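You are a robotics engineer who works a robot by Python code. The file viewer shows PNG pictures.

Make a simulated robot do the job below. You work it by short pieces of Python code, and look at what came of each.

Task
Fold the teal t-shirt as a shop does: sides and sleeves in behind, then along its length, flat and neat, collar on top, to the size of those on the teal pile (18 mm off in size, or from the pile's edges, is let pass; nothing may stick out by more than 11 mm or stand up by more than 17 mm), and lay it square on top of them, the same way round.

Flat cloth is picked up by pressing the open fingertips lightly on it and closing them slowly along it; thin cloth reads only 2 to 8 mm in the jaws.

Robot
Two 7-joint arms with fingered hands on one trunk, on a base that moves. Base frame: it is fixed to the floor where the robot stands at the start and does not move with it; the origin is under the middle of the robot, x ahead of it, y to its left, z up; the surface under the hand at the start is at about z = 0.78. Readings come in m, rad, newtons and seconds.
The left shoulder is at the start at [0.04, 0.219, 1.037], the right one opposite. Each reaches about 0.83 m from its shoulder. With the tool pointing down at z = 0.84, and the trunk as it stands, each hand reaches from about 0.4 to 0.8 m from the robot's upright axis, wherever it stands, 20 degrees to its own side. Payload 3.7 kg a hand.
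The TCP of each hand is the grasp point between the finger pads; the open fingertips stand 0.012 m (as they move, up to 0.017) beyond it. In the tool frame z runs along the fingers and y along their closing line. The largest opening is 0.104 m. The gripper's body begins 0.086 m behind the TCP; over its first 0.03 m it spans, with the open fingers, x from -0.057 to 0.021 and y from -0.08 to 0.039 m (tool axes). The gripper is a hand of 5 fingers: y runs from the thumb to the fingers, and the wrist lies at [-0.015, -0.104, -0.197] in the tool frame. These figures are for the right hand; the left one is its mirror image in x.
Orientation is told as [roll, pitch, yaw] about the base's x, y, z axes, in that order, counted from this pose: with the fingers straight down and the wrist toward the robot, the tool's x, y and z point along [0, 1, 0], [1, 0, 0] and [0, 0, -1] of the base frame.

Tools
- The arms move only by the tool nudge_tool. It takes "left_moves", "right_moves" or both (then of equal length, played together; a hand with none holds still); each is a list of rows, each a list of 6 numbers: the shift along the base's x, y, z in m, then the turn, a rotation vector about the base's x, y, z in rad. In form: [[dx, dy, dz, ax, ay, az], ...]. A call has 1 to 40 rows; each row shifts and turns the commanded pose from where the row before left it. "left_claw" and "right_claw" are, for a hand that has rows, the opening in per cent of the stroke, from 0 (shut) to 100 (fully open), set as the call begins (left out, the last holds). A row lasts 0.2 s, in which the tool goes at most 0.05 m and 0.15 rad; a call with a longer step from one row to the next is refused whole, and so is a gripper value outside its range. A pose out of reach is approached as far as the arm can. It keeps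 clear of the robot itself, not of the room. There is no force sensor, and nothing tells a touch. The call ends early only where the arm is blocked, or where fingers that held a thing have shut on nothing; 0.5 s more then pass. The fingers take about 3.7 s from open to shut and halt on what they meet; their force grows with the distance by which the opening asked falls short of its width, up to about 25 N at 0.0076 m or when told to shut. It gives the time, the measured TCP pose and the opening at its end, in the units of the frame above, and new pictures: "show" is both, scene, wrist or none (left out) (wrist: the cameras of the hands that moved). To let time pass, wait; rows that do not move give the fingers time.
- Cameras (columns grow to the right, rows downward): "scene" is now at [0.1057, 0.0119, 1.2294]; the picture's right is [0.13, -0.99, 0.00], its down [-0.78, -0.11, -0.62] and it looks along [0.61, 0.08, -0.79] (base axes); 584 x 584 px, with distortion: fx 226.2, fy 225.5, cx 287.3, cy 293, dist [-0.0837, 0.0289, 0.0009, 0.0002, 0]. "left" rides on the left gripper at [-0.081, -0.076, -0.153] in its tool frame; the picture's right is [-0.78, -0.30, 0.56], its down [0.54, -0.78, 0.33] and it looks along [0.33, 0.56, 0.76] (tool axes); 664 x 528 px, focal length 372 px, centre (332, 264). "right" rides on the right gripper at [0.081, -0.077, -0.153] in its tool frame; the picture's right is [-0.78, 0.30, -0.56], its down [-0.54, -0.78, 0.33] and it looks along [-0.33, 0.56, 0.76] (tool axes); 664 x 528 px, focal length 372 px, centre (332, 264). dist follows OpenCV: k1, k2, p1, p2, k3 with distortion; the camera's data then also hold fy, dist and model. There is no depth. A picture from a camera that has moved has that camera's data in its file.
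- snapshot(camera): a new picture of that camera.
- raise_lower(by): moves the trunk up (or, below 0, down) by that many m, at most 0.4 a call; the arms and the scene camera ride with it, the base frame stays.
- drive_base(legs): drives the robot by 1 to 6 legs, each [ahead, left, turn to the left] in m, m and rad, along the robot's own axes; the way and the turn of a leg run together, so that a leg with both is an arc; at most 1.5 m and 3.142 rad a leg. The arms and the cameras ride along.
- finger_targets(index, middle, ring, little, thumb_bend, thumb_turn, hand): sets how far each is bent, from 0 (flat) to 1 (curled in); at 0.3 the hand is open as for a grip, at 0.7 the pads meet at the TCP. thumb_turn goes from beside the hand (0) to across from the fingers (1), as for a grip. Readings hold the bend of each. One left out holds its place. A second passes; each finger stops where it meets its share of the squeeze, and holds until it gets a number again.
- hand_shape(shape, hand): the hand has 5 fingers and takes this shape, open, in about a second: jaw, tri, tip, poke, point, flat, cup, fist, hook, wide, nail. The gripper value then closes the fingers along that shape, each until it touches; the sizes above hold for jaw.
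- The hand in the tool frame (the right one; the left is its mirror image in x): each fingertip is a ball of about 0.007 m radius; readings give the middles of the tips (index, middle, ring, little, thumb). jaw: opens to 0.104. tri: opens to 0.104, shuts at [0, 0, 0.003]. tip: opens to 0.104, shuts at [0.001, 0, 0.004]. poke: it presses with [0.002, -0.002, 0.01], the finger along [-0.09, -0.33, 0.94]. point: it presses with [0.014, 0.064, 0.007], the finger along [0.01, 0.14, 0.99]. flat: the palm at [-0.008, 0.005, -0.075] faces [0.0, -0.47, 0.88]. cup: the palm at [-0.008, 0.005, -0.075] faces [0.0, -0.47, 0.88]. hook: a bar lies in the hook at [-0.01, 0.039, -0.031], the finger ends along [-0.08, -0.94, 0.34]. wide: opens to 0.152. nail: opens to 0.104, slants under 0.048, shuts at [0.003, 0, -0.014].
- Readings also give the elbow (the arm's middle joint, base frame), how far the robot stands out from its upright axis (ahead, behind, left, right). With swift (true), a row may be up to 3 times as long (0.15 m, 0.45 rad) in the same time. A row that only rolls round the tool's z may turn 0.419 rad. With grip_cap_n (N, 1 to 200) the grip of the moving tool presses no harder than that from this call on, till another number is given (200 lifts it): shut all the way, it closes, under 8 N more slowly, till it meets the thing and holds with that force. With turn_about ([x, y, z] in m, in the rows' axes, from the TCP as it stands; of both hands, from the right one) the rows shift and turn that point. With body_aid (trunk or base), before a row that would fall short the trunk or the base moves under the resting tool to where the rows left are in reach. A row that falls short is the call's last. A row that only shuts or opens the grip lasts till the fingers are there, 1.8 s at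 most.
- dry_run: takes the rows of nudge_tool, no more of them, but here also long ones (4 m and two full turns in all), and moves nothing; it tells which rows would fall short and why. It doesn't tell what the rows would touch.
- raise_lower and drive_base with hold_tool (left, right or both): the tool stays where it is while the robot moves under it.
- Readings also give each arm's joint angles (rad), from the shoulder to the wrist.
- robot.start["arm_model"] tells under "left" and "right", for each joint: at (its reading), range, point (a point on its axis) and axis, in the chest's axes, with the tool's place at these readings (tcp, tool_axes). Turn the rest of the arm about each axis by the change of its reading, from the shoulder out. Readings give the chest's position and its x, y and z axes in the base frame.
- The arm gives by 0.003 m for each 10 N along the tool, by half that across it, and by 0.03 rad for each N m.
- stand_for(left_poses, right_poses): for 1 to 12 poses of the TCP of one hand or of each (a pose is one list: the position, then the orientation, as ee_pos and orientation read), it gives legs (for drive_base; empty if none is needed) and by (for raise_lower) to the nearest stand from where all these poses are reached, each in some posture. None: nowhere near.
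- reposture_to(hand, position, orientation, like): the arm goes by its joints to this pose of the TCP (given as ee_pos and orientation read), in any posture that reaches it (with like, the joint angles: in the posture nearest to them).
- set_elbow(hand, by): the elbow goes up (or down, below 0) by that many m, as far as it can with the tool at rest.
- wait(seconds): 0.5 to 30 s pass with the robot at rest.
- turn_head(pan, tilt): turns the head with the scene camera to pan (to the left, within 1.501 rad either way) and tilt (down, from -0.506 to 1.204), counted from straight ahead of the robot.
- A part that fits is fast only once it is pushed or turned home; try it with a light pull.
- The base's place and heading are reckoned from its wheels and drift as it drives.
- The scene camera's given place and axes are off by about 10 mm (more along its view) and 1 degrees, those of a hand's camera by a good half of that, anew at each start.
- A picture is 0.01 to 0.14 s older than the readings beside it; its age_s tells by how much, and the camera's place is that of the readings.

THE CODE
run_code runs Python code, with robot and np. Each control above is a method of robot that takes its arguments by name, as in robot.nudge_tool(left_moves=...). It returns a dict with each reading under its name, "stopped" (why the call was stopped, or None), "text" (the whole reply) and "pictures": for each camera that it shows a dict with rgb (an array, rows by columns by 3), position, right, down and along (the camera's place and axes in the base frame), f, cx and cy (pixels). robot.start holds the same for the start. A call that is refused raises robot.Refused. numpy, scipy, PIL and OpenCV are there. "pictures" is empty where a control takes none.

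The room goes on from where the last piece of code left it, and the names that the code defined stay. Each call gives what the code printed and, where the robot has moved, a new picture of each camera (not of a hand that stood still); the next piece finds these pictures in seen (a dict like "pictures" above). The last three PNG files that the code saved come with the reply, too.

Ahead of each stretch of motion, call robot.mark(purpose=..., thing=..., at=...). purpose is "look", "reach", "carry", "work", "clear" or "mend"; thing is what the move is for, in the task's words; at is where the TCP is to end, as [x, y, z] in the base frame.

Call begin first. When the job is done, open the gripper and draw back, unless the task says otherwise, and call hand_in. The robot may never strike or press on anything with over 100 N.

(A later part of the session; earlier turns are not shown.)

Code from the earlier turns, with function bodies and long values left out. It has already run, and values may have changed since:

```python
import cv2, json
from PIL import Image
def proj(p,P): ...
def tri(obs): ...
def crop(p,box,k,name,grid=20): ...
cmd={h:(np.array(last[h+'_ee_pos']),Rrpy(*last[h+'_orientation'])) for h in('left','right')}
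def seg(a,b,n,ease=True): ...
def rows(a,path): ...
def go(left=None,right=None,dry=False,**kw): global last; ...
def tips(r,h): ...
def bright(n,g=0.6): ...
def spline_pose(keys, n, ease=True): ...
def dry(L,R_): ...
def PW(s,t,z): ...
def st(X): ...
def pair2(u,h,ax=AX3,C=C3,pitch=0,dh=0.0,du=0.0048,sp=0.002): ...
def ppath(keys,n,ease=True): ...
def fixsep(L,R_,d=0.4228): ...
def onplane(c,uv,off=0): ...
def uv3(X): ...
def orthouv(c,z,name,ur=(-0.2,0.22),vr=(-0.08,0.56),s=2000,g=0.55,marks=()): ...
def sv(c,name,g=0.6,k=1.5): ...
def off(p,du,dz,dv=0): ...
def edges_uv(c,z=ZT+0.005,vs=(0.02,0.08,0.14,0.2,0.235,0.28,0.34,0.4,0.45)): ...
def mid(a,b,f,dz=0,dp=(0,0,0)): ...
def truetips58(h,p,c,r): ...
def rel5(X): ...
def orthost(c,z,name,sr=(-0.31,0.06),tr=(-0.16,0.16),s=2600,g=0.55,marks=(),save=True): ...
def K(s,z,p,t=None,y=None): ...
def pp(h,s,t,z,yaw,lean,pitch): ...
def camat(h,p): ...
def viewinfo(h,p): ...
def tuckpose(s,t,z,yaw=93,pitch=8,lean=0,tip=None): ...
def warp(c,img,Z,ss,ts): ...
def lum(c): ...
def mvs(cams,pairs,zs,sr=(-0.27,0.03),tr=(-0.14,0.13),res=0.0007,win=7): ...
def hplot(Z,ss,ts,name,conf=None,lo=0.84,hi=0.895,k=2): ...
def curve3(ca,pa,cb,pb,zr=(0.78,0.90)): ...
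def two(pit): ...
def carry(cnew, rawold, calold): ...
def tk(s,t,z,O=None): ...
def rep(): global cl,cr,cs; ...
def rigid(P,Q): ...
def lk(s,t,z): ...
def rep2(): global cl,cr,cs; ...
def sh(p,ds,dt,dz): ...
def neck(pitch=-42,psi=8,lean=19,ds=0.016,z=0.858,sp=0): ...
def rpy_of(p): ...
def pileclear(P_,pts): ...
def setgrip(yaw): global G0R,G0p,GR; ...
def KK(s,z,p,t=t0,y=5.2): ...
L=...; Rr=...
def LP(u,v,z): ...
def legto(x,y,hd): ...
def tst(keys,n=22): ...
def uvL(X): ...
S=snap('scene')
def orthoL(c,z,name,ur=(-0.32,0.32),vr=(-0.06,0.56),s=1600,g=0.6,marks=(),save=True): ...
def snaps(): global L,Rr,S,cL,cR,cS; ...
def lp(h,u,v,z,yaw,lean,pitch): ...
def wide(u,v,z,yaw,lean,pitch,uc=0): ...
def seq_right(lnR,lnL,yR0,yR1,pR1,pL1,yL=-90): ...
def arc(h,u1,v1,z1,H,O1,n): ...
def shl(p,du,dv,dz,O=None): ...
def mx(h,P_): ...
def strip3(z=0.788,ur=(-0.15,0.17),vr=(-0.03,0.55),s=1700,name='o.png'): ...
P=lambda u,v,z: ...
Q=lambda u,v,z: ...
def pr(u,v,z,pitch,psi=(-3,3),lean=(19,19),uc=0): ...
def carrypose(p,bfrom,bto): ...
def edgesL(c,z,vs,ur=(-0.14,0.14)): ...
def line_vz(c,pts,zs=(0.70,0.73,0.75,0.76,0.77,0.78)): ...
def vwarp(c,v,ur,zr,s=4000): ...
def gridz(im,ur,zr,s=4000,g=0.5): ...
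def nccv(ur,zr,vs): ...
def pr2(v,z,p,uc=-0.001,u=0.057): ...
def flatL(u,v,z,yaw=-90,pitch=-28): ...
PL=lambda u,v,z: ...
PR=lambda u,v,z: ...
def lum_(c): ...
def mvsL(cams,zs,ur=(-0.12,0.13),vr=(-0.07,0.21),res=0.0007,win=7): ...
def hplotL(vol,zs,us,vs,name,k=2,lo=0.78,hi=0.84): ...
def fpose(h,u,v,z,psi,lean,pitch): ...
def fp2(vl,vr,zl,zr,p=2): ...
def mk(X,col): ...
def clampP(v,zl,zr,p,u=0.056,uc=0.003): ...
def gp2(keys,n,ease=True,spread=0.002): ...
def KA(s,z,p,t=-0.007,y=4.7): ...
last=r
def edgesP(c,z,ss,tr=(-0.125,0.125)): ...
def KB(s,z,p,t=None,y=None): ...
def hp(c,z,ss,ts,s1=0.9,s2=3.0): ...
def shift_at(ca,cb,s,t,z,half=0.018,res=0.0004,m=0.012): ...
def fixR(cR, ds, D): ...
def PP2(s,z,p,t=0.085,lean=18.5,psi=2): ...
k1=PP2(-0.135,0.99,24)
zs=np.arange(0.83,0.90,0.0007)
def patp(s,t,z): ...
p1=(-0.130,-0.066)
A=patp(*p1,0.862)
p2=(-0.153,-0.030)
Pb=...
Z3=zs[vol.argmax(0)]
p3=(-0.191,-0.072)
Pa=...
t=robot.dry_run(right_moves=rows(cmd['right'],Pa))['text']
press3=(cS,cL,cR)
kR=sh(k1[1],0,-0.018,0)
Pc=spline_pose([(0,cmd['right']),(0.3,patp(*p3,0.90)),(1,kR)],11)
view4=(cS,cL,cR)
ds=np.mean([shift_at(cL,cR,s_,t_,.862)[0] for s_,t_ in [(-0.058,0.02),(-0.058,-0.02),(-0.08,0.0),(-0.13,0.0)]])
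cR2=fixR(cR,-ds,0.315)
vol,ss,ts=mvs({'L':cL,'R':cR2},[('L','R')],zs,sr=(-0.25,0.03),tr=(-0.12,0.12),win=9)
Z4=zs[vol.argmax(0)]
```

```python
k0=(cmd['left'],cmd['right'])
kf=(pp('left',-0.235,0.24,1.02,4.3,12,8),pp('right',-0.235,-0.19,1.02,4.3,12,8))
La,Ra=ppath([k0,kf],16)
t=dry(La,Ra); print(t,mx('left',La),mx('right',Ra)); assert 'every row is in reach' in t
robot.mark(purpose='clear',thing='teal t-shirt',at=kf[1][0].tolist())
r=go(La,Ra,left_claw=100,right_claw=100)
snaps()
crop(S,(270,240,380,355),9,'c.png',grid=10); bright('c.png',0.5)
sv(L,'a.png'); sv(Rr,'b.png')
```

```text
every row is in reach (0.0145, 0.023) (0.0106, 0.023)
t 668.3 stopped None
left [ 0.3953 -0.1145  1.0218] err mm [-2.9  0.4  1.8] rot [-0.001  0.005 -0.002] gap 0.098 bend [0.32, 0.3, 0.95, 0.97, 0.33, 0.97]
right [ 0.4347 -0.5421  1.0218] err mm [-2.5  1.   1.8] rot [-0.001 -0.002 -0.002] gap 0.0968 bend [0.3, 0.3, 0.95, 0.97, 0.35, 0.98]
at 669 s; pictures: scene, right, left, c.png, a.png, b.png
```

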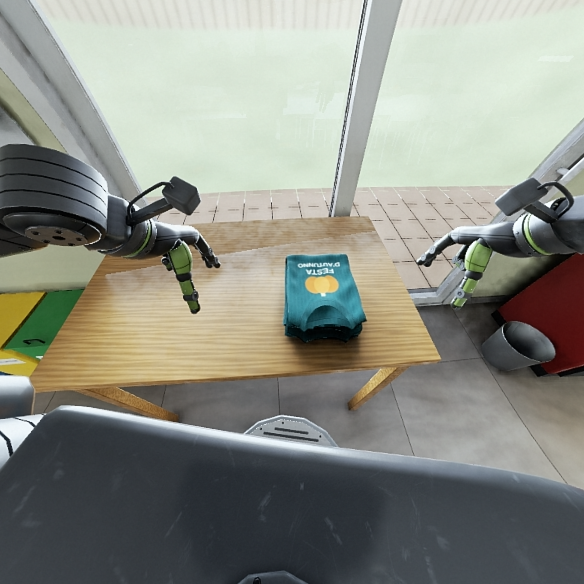

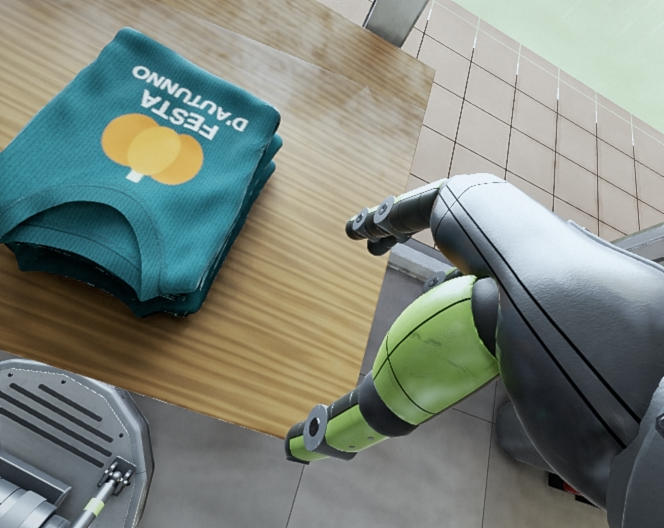

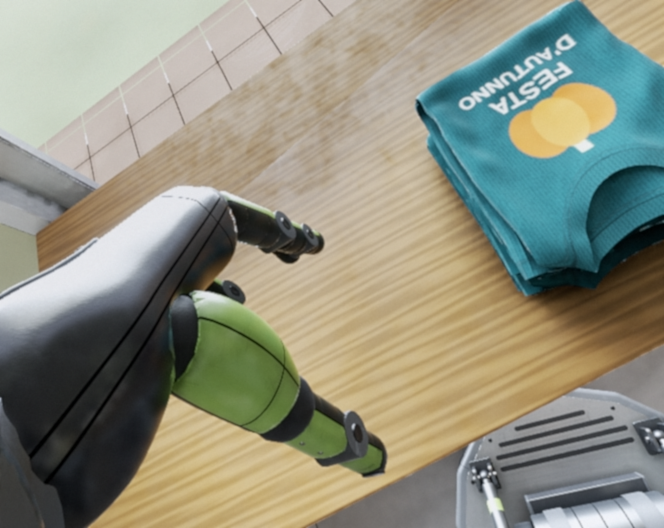

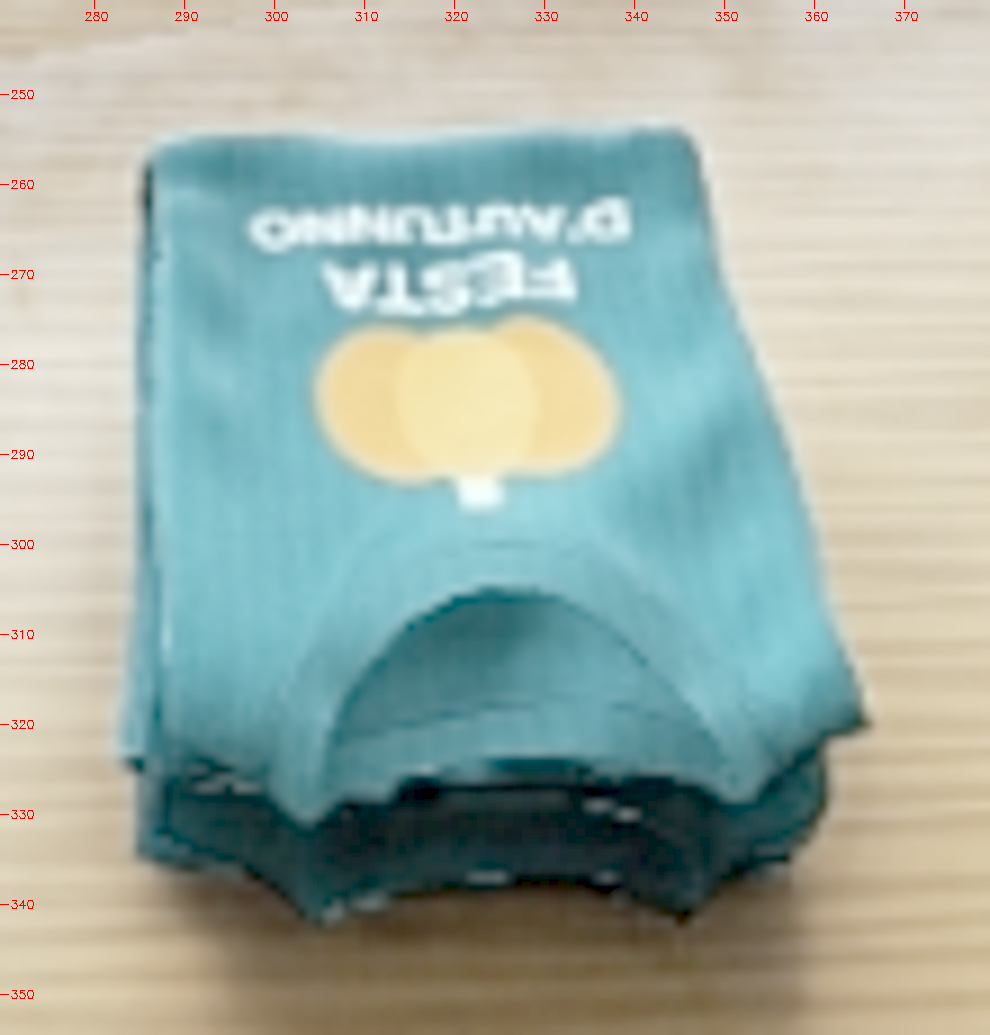

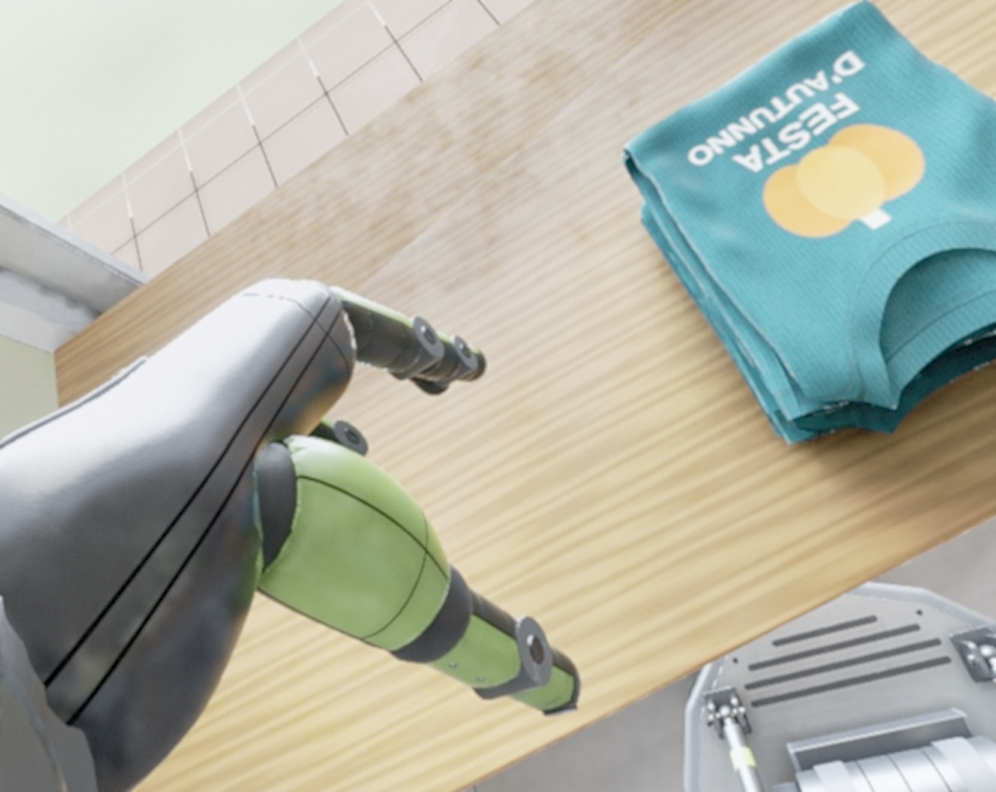

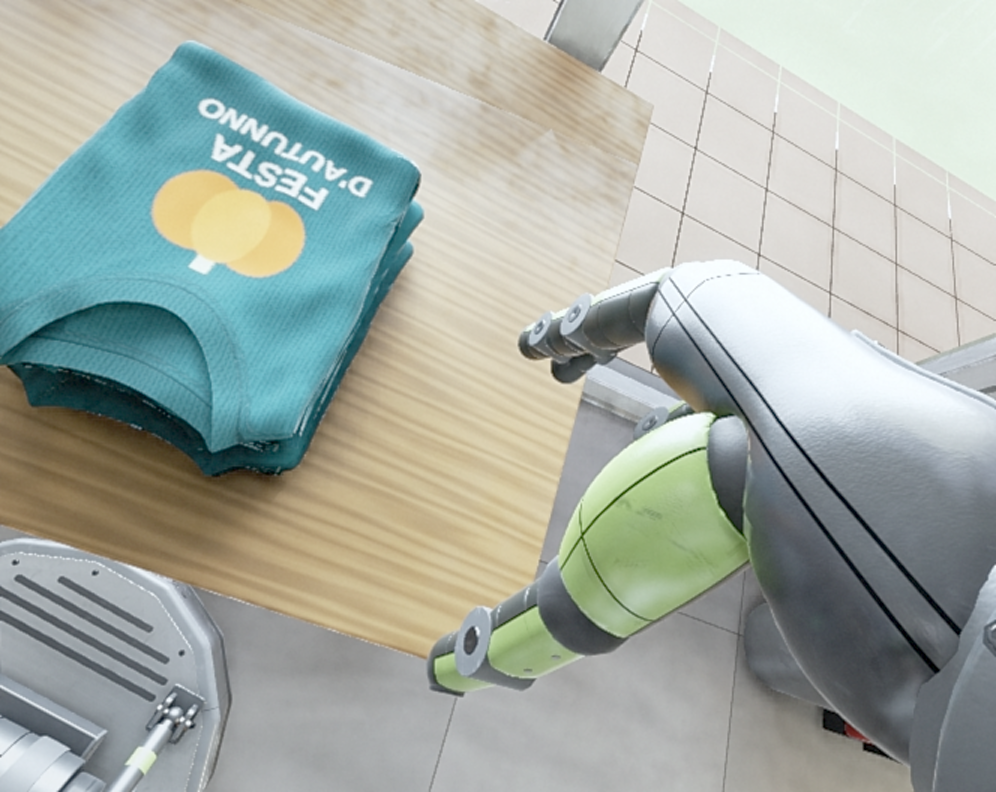

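```python
crop(Rr,(0,10,310,340),4,'a.png'); bright('a.png',0.55)
crop(L,(400,0,664,310),4,'b.png'); bright('b.png',0.6)
for nm,a,b in [('stem',(584,148),(133,179)),('far left corner',(421,98),(127,29)),('far right corner',(577,3),(276,110)),('left neck tip',(596,271),(2,243)),('text O',(467,104),(141,73))]:
    X,e=tri([(cL,a),(cR,b)]); print(nm,np.round(st(X),4),round(X[2],4),np.round(e,4))
```

```text
stem [-0.1363 -0.0009] 0.857 [0.001 0.001]
far left corner [0.0079 0.088 ] 0.8622 [0.0026 0.0026]
far right corner [ 0.0007 -0.0805] 0.8736 [0.0023 0.0023]
left neck tip [-0.2345  0.0528] 0.8467 [0.0028 0.0028]
text O [-0.028   0.0531] 0.8576 [0.0017 0.0017]
at 669 s; pictures: a.png, b.png
```

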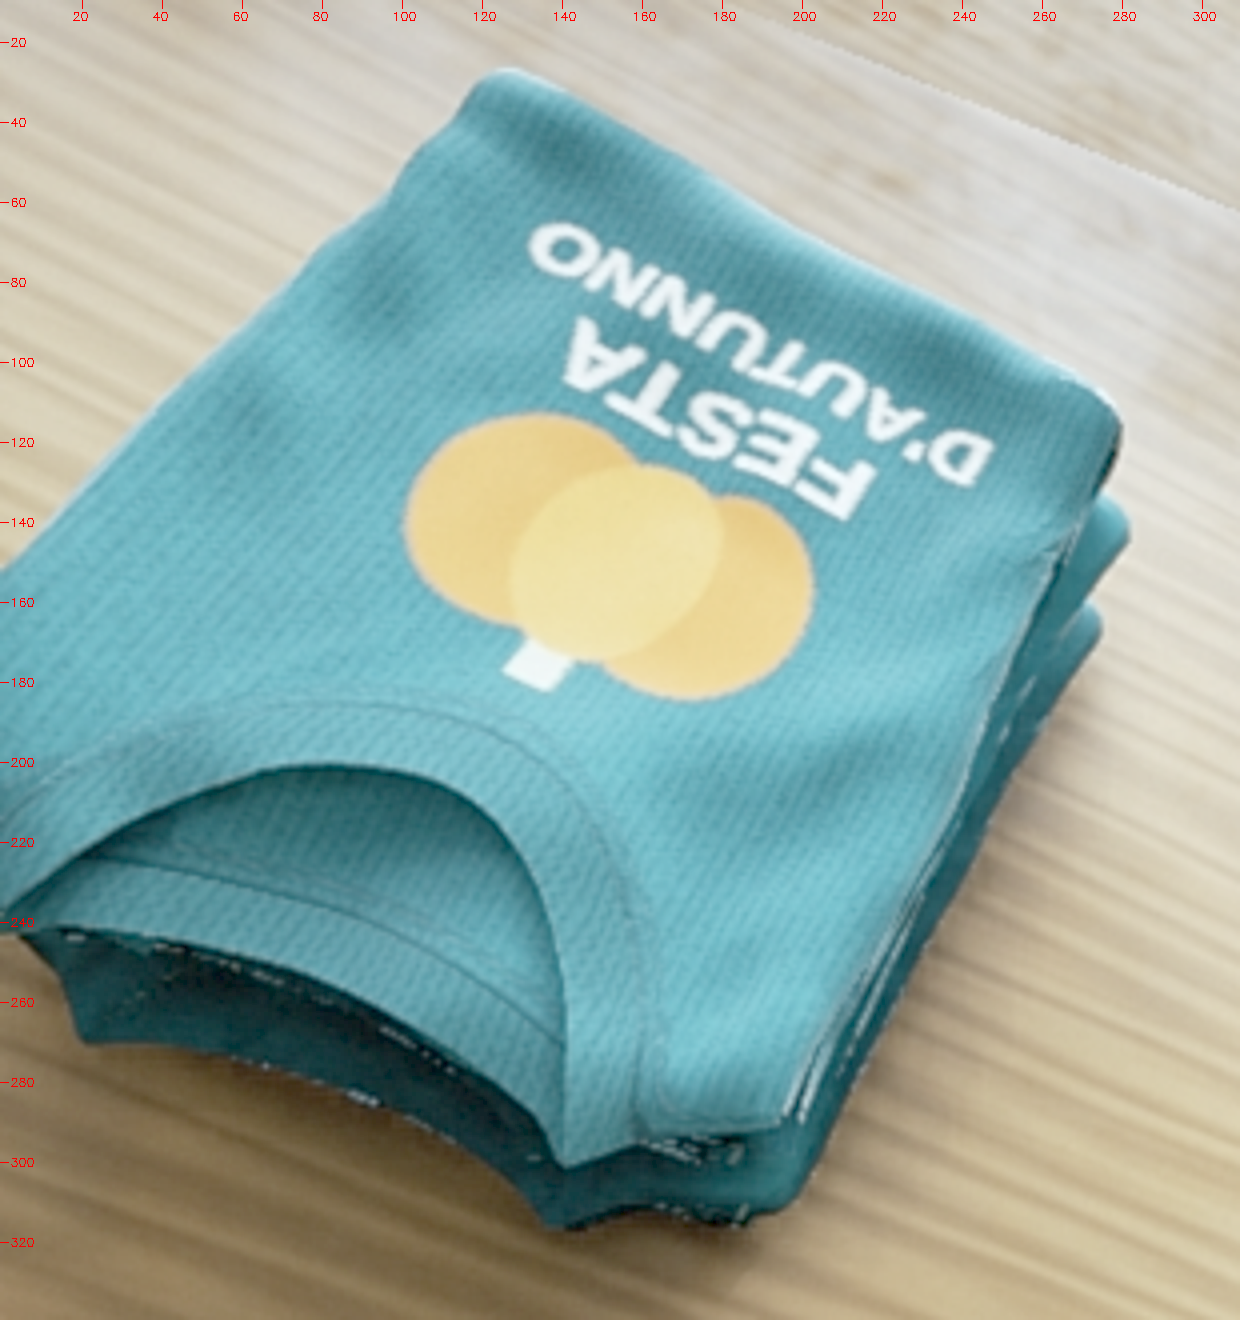

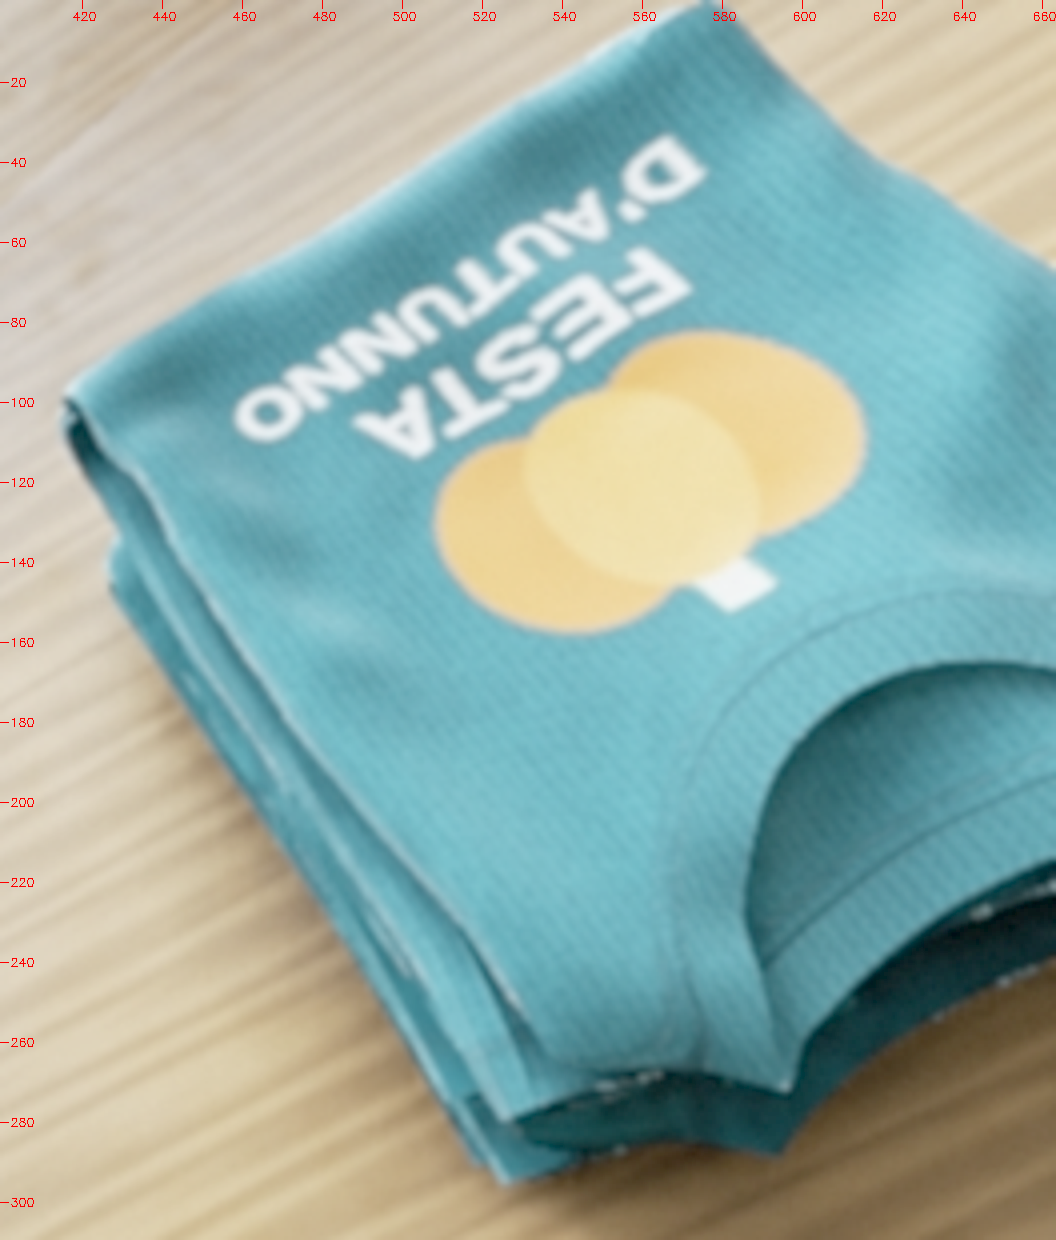

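```python
# right edge of the top layer: present left camera (far to the left) against the earlier right camera (straight above it)
def edge_t(c,z,s,t0=-0.115,t1=-0.06):
    ts_=np.arange(t0,t1,0.0002); P=np.array([PW(s,t,0)*[1,1,0]+[0,0,z] for t in ts_]); q=proj(c,P).astype(np.float32)
    if q[:,1].min()<0 or q[:,0].max()>663: 
        ok=(q[:,1]>=0)&(q[:,0]<=663); ts_=ts_[ok]; q=q[ok]
    if len(q)<5: return None
    px=cv2.remap(np.ascontiguousarray(c['rgb']),q[None,:,0],q[None,:,1],cv2.INTER_LINEAR)[0].astype(float)
    m=(px[:,2]-px[:,0])>0
    return round(float(ts_[np.where(m)[0][0]]),4) if m.any() else None
print([(np.round(st(c['position']),3),round(float(c['position'][2]),3)) for c in (cL,cR,view4[1],view4[2],press3[2])])
Image.fromarray(np.hstack([orthost(c,0.857,'',save=False,s=4000,sr=(-0.10,0.045),tr=(-0.115,-0.02),g=0.7) for c in (cL,view4[1],view4[2],cR)])).save('o.png')
for s_ in (-0.005,-0.02,-0.04,-0.06,-0.08): print(s_,edge_t(cL,0.857,s_),edge_t(view4[1],0.857,s_))
```

```text
[(array([-0.289,  0.192]), 1.198), (array([-0.286, -0.136]), 1.194), (array([-0.138,  0.056]), 1.179), (array([-0.136, -0.068]), 1.176), (array([-0.265, -0.022]), 1.033)]
-0.005 -0.0948 -0.089
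-0.02 -0.0932 -0.0882
-0.04 -0.0918 -0.0876
-0.06 -0.093 -0.0884
-0.08 -0.0948 -0.0904
at 669 s; pictures: o.png
```

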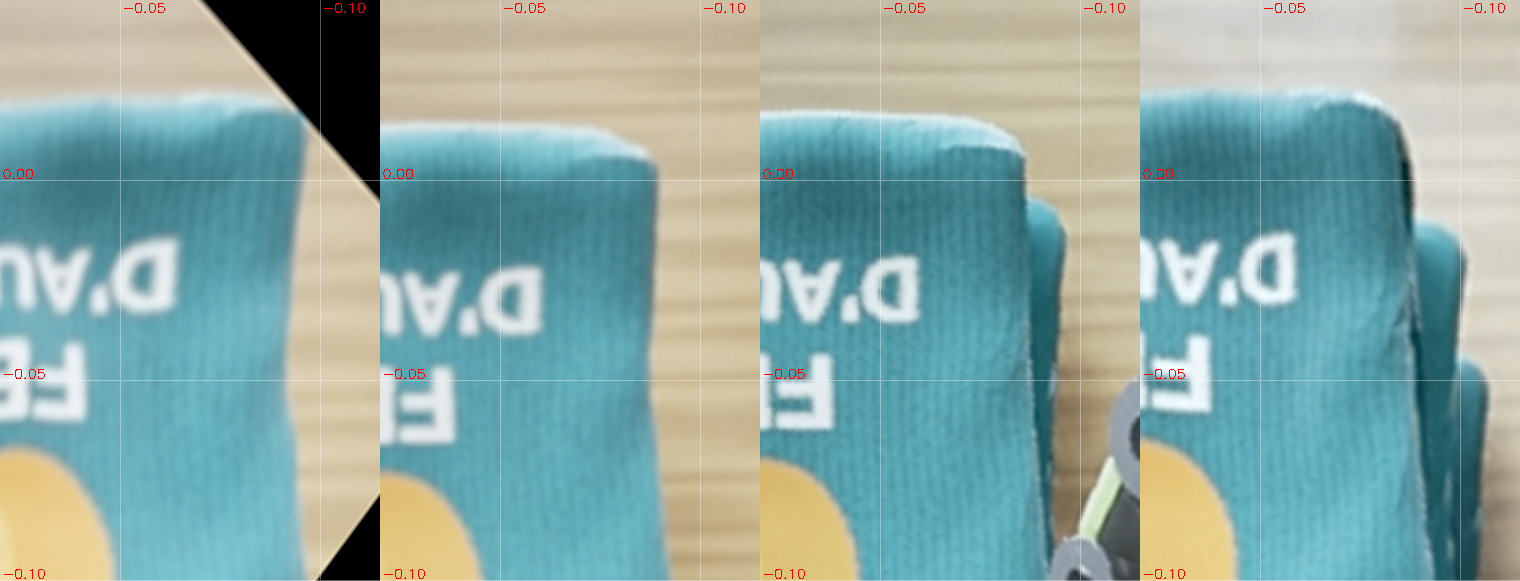

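Request:
hand_in()

```text
Handed in.
```

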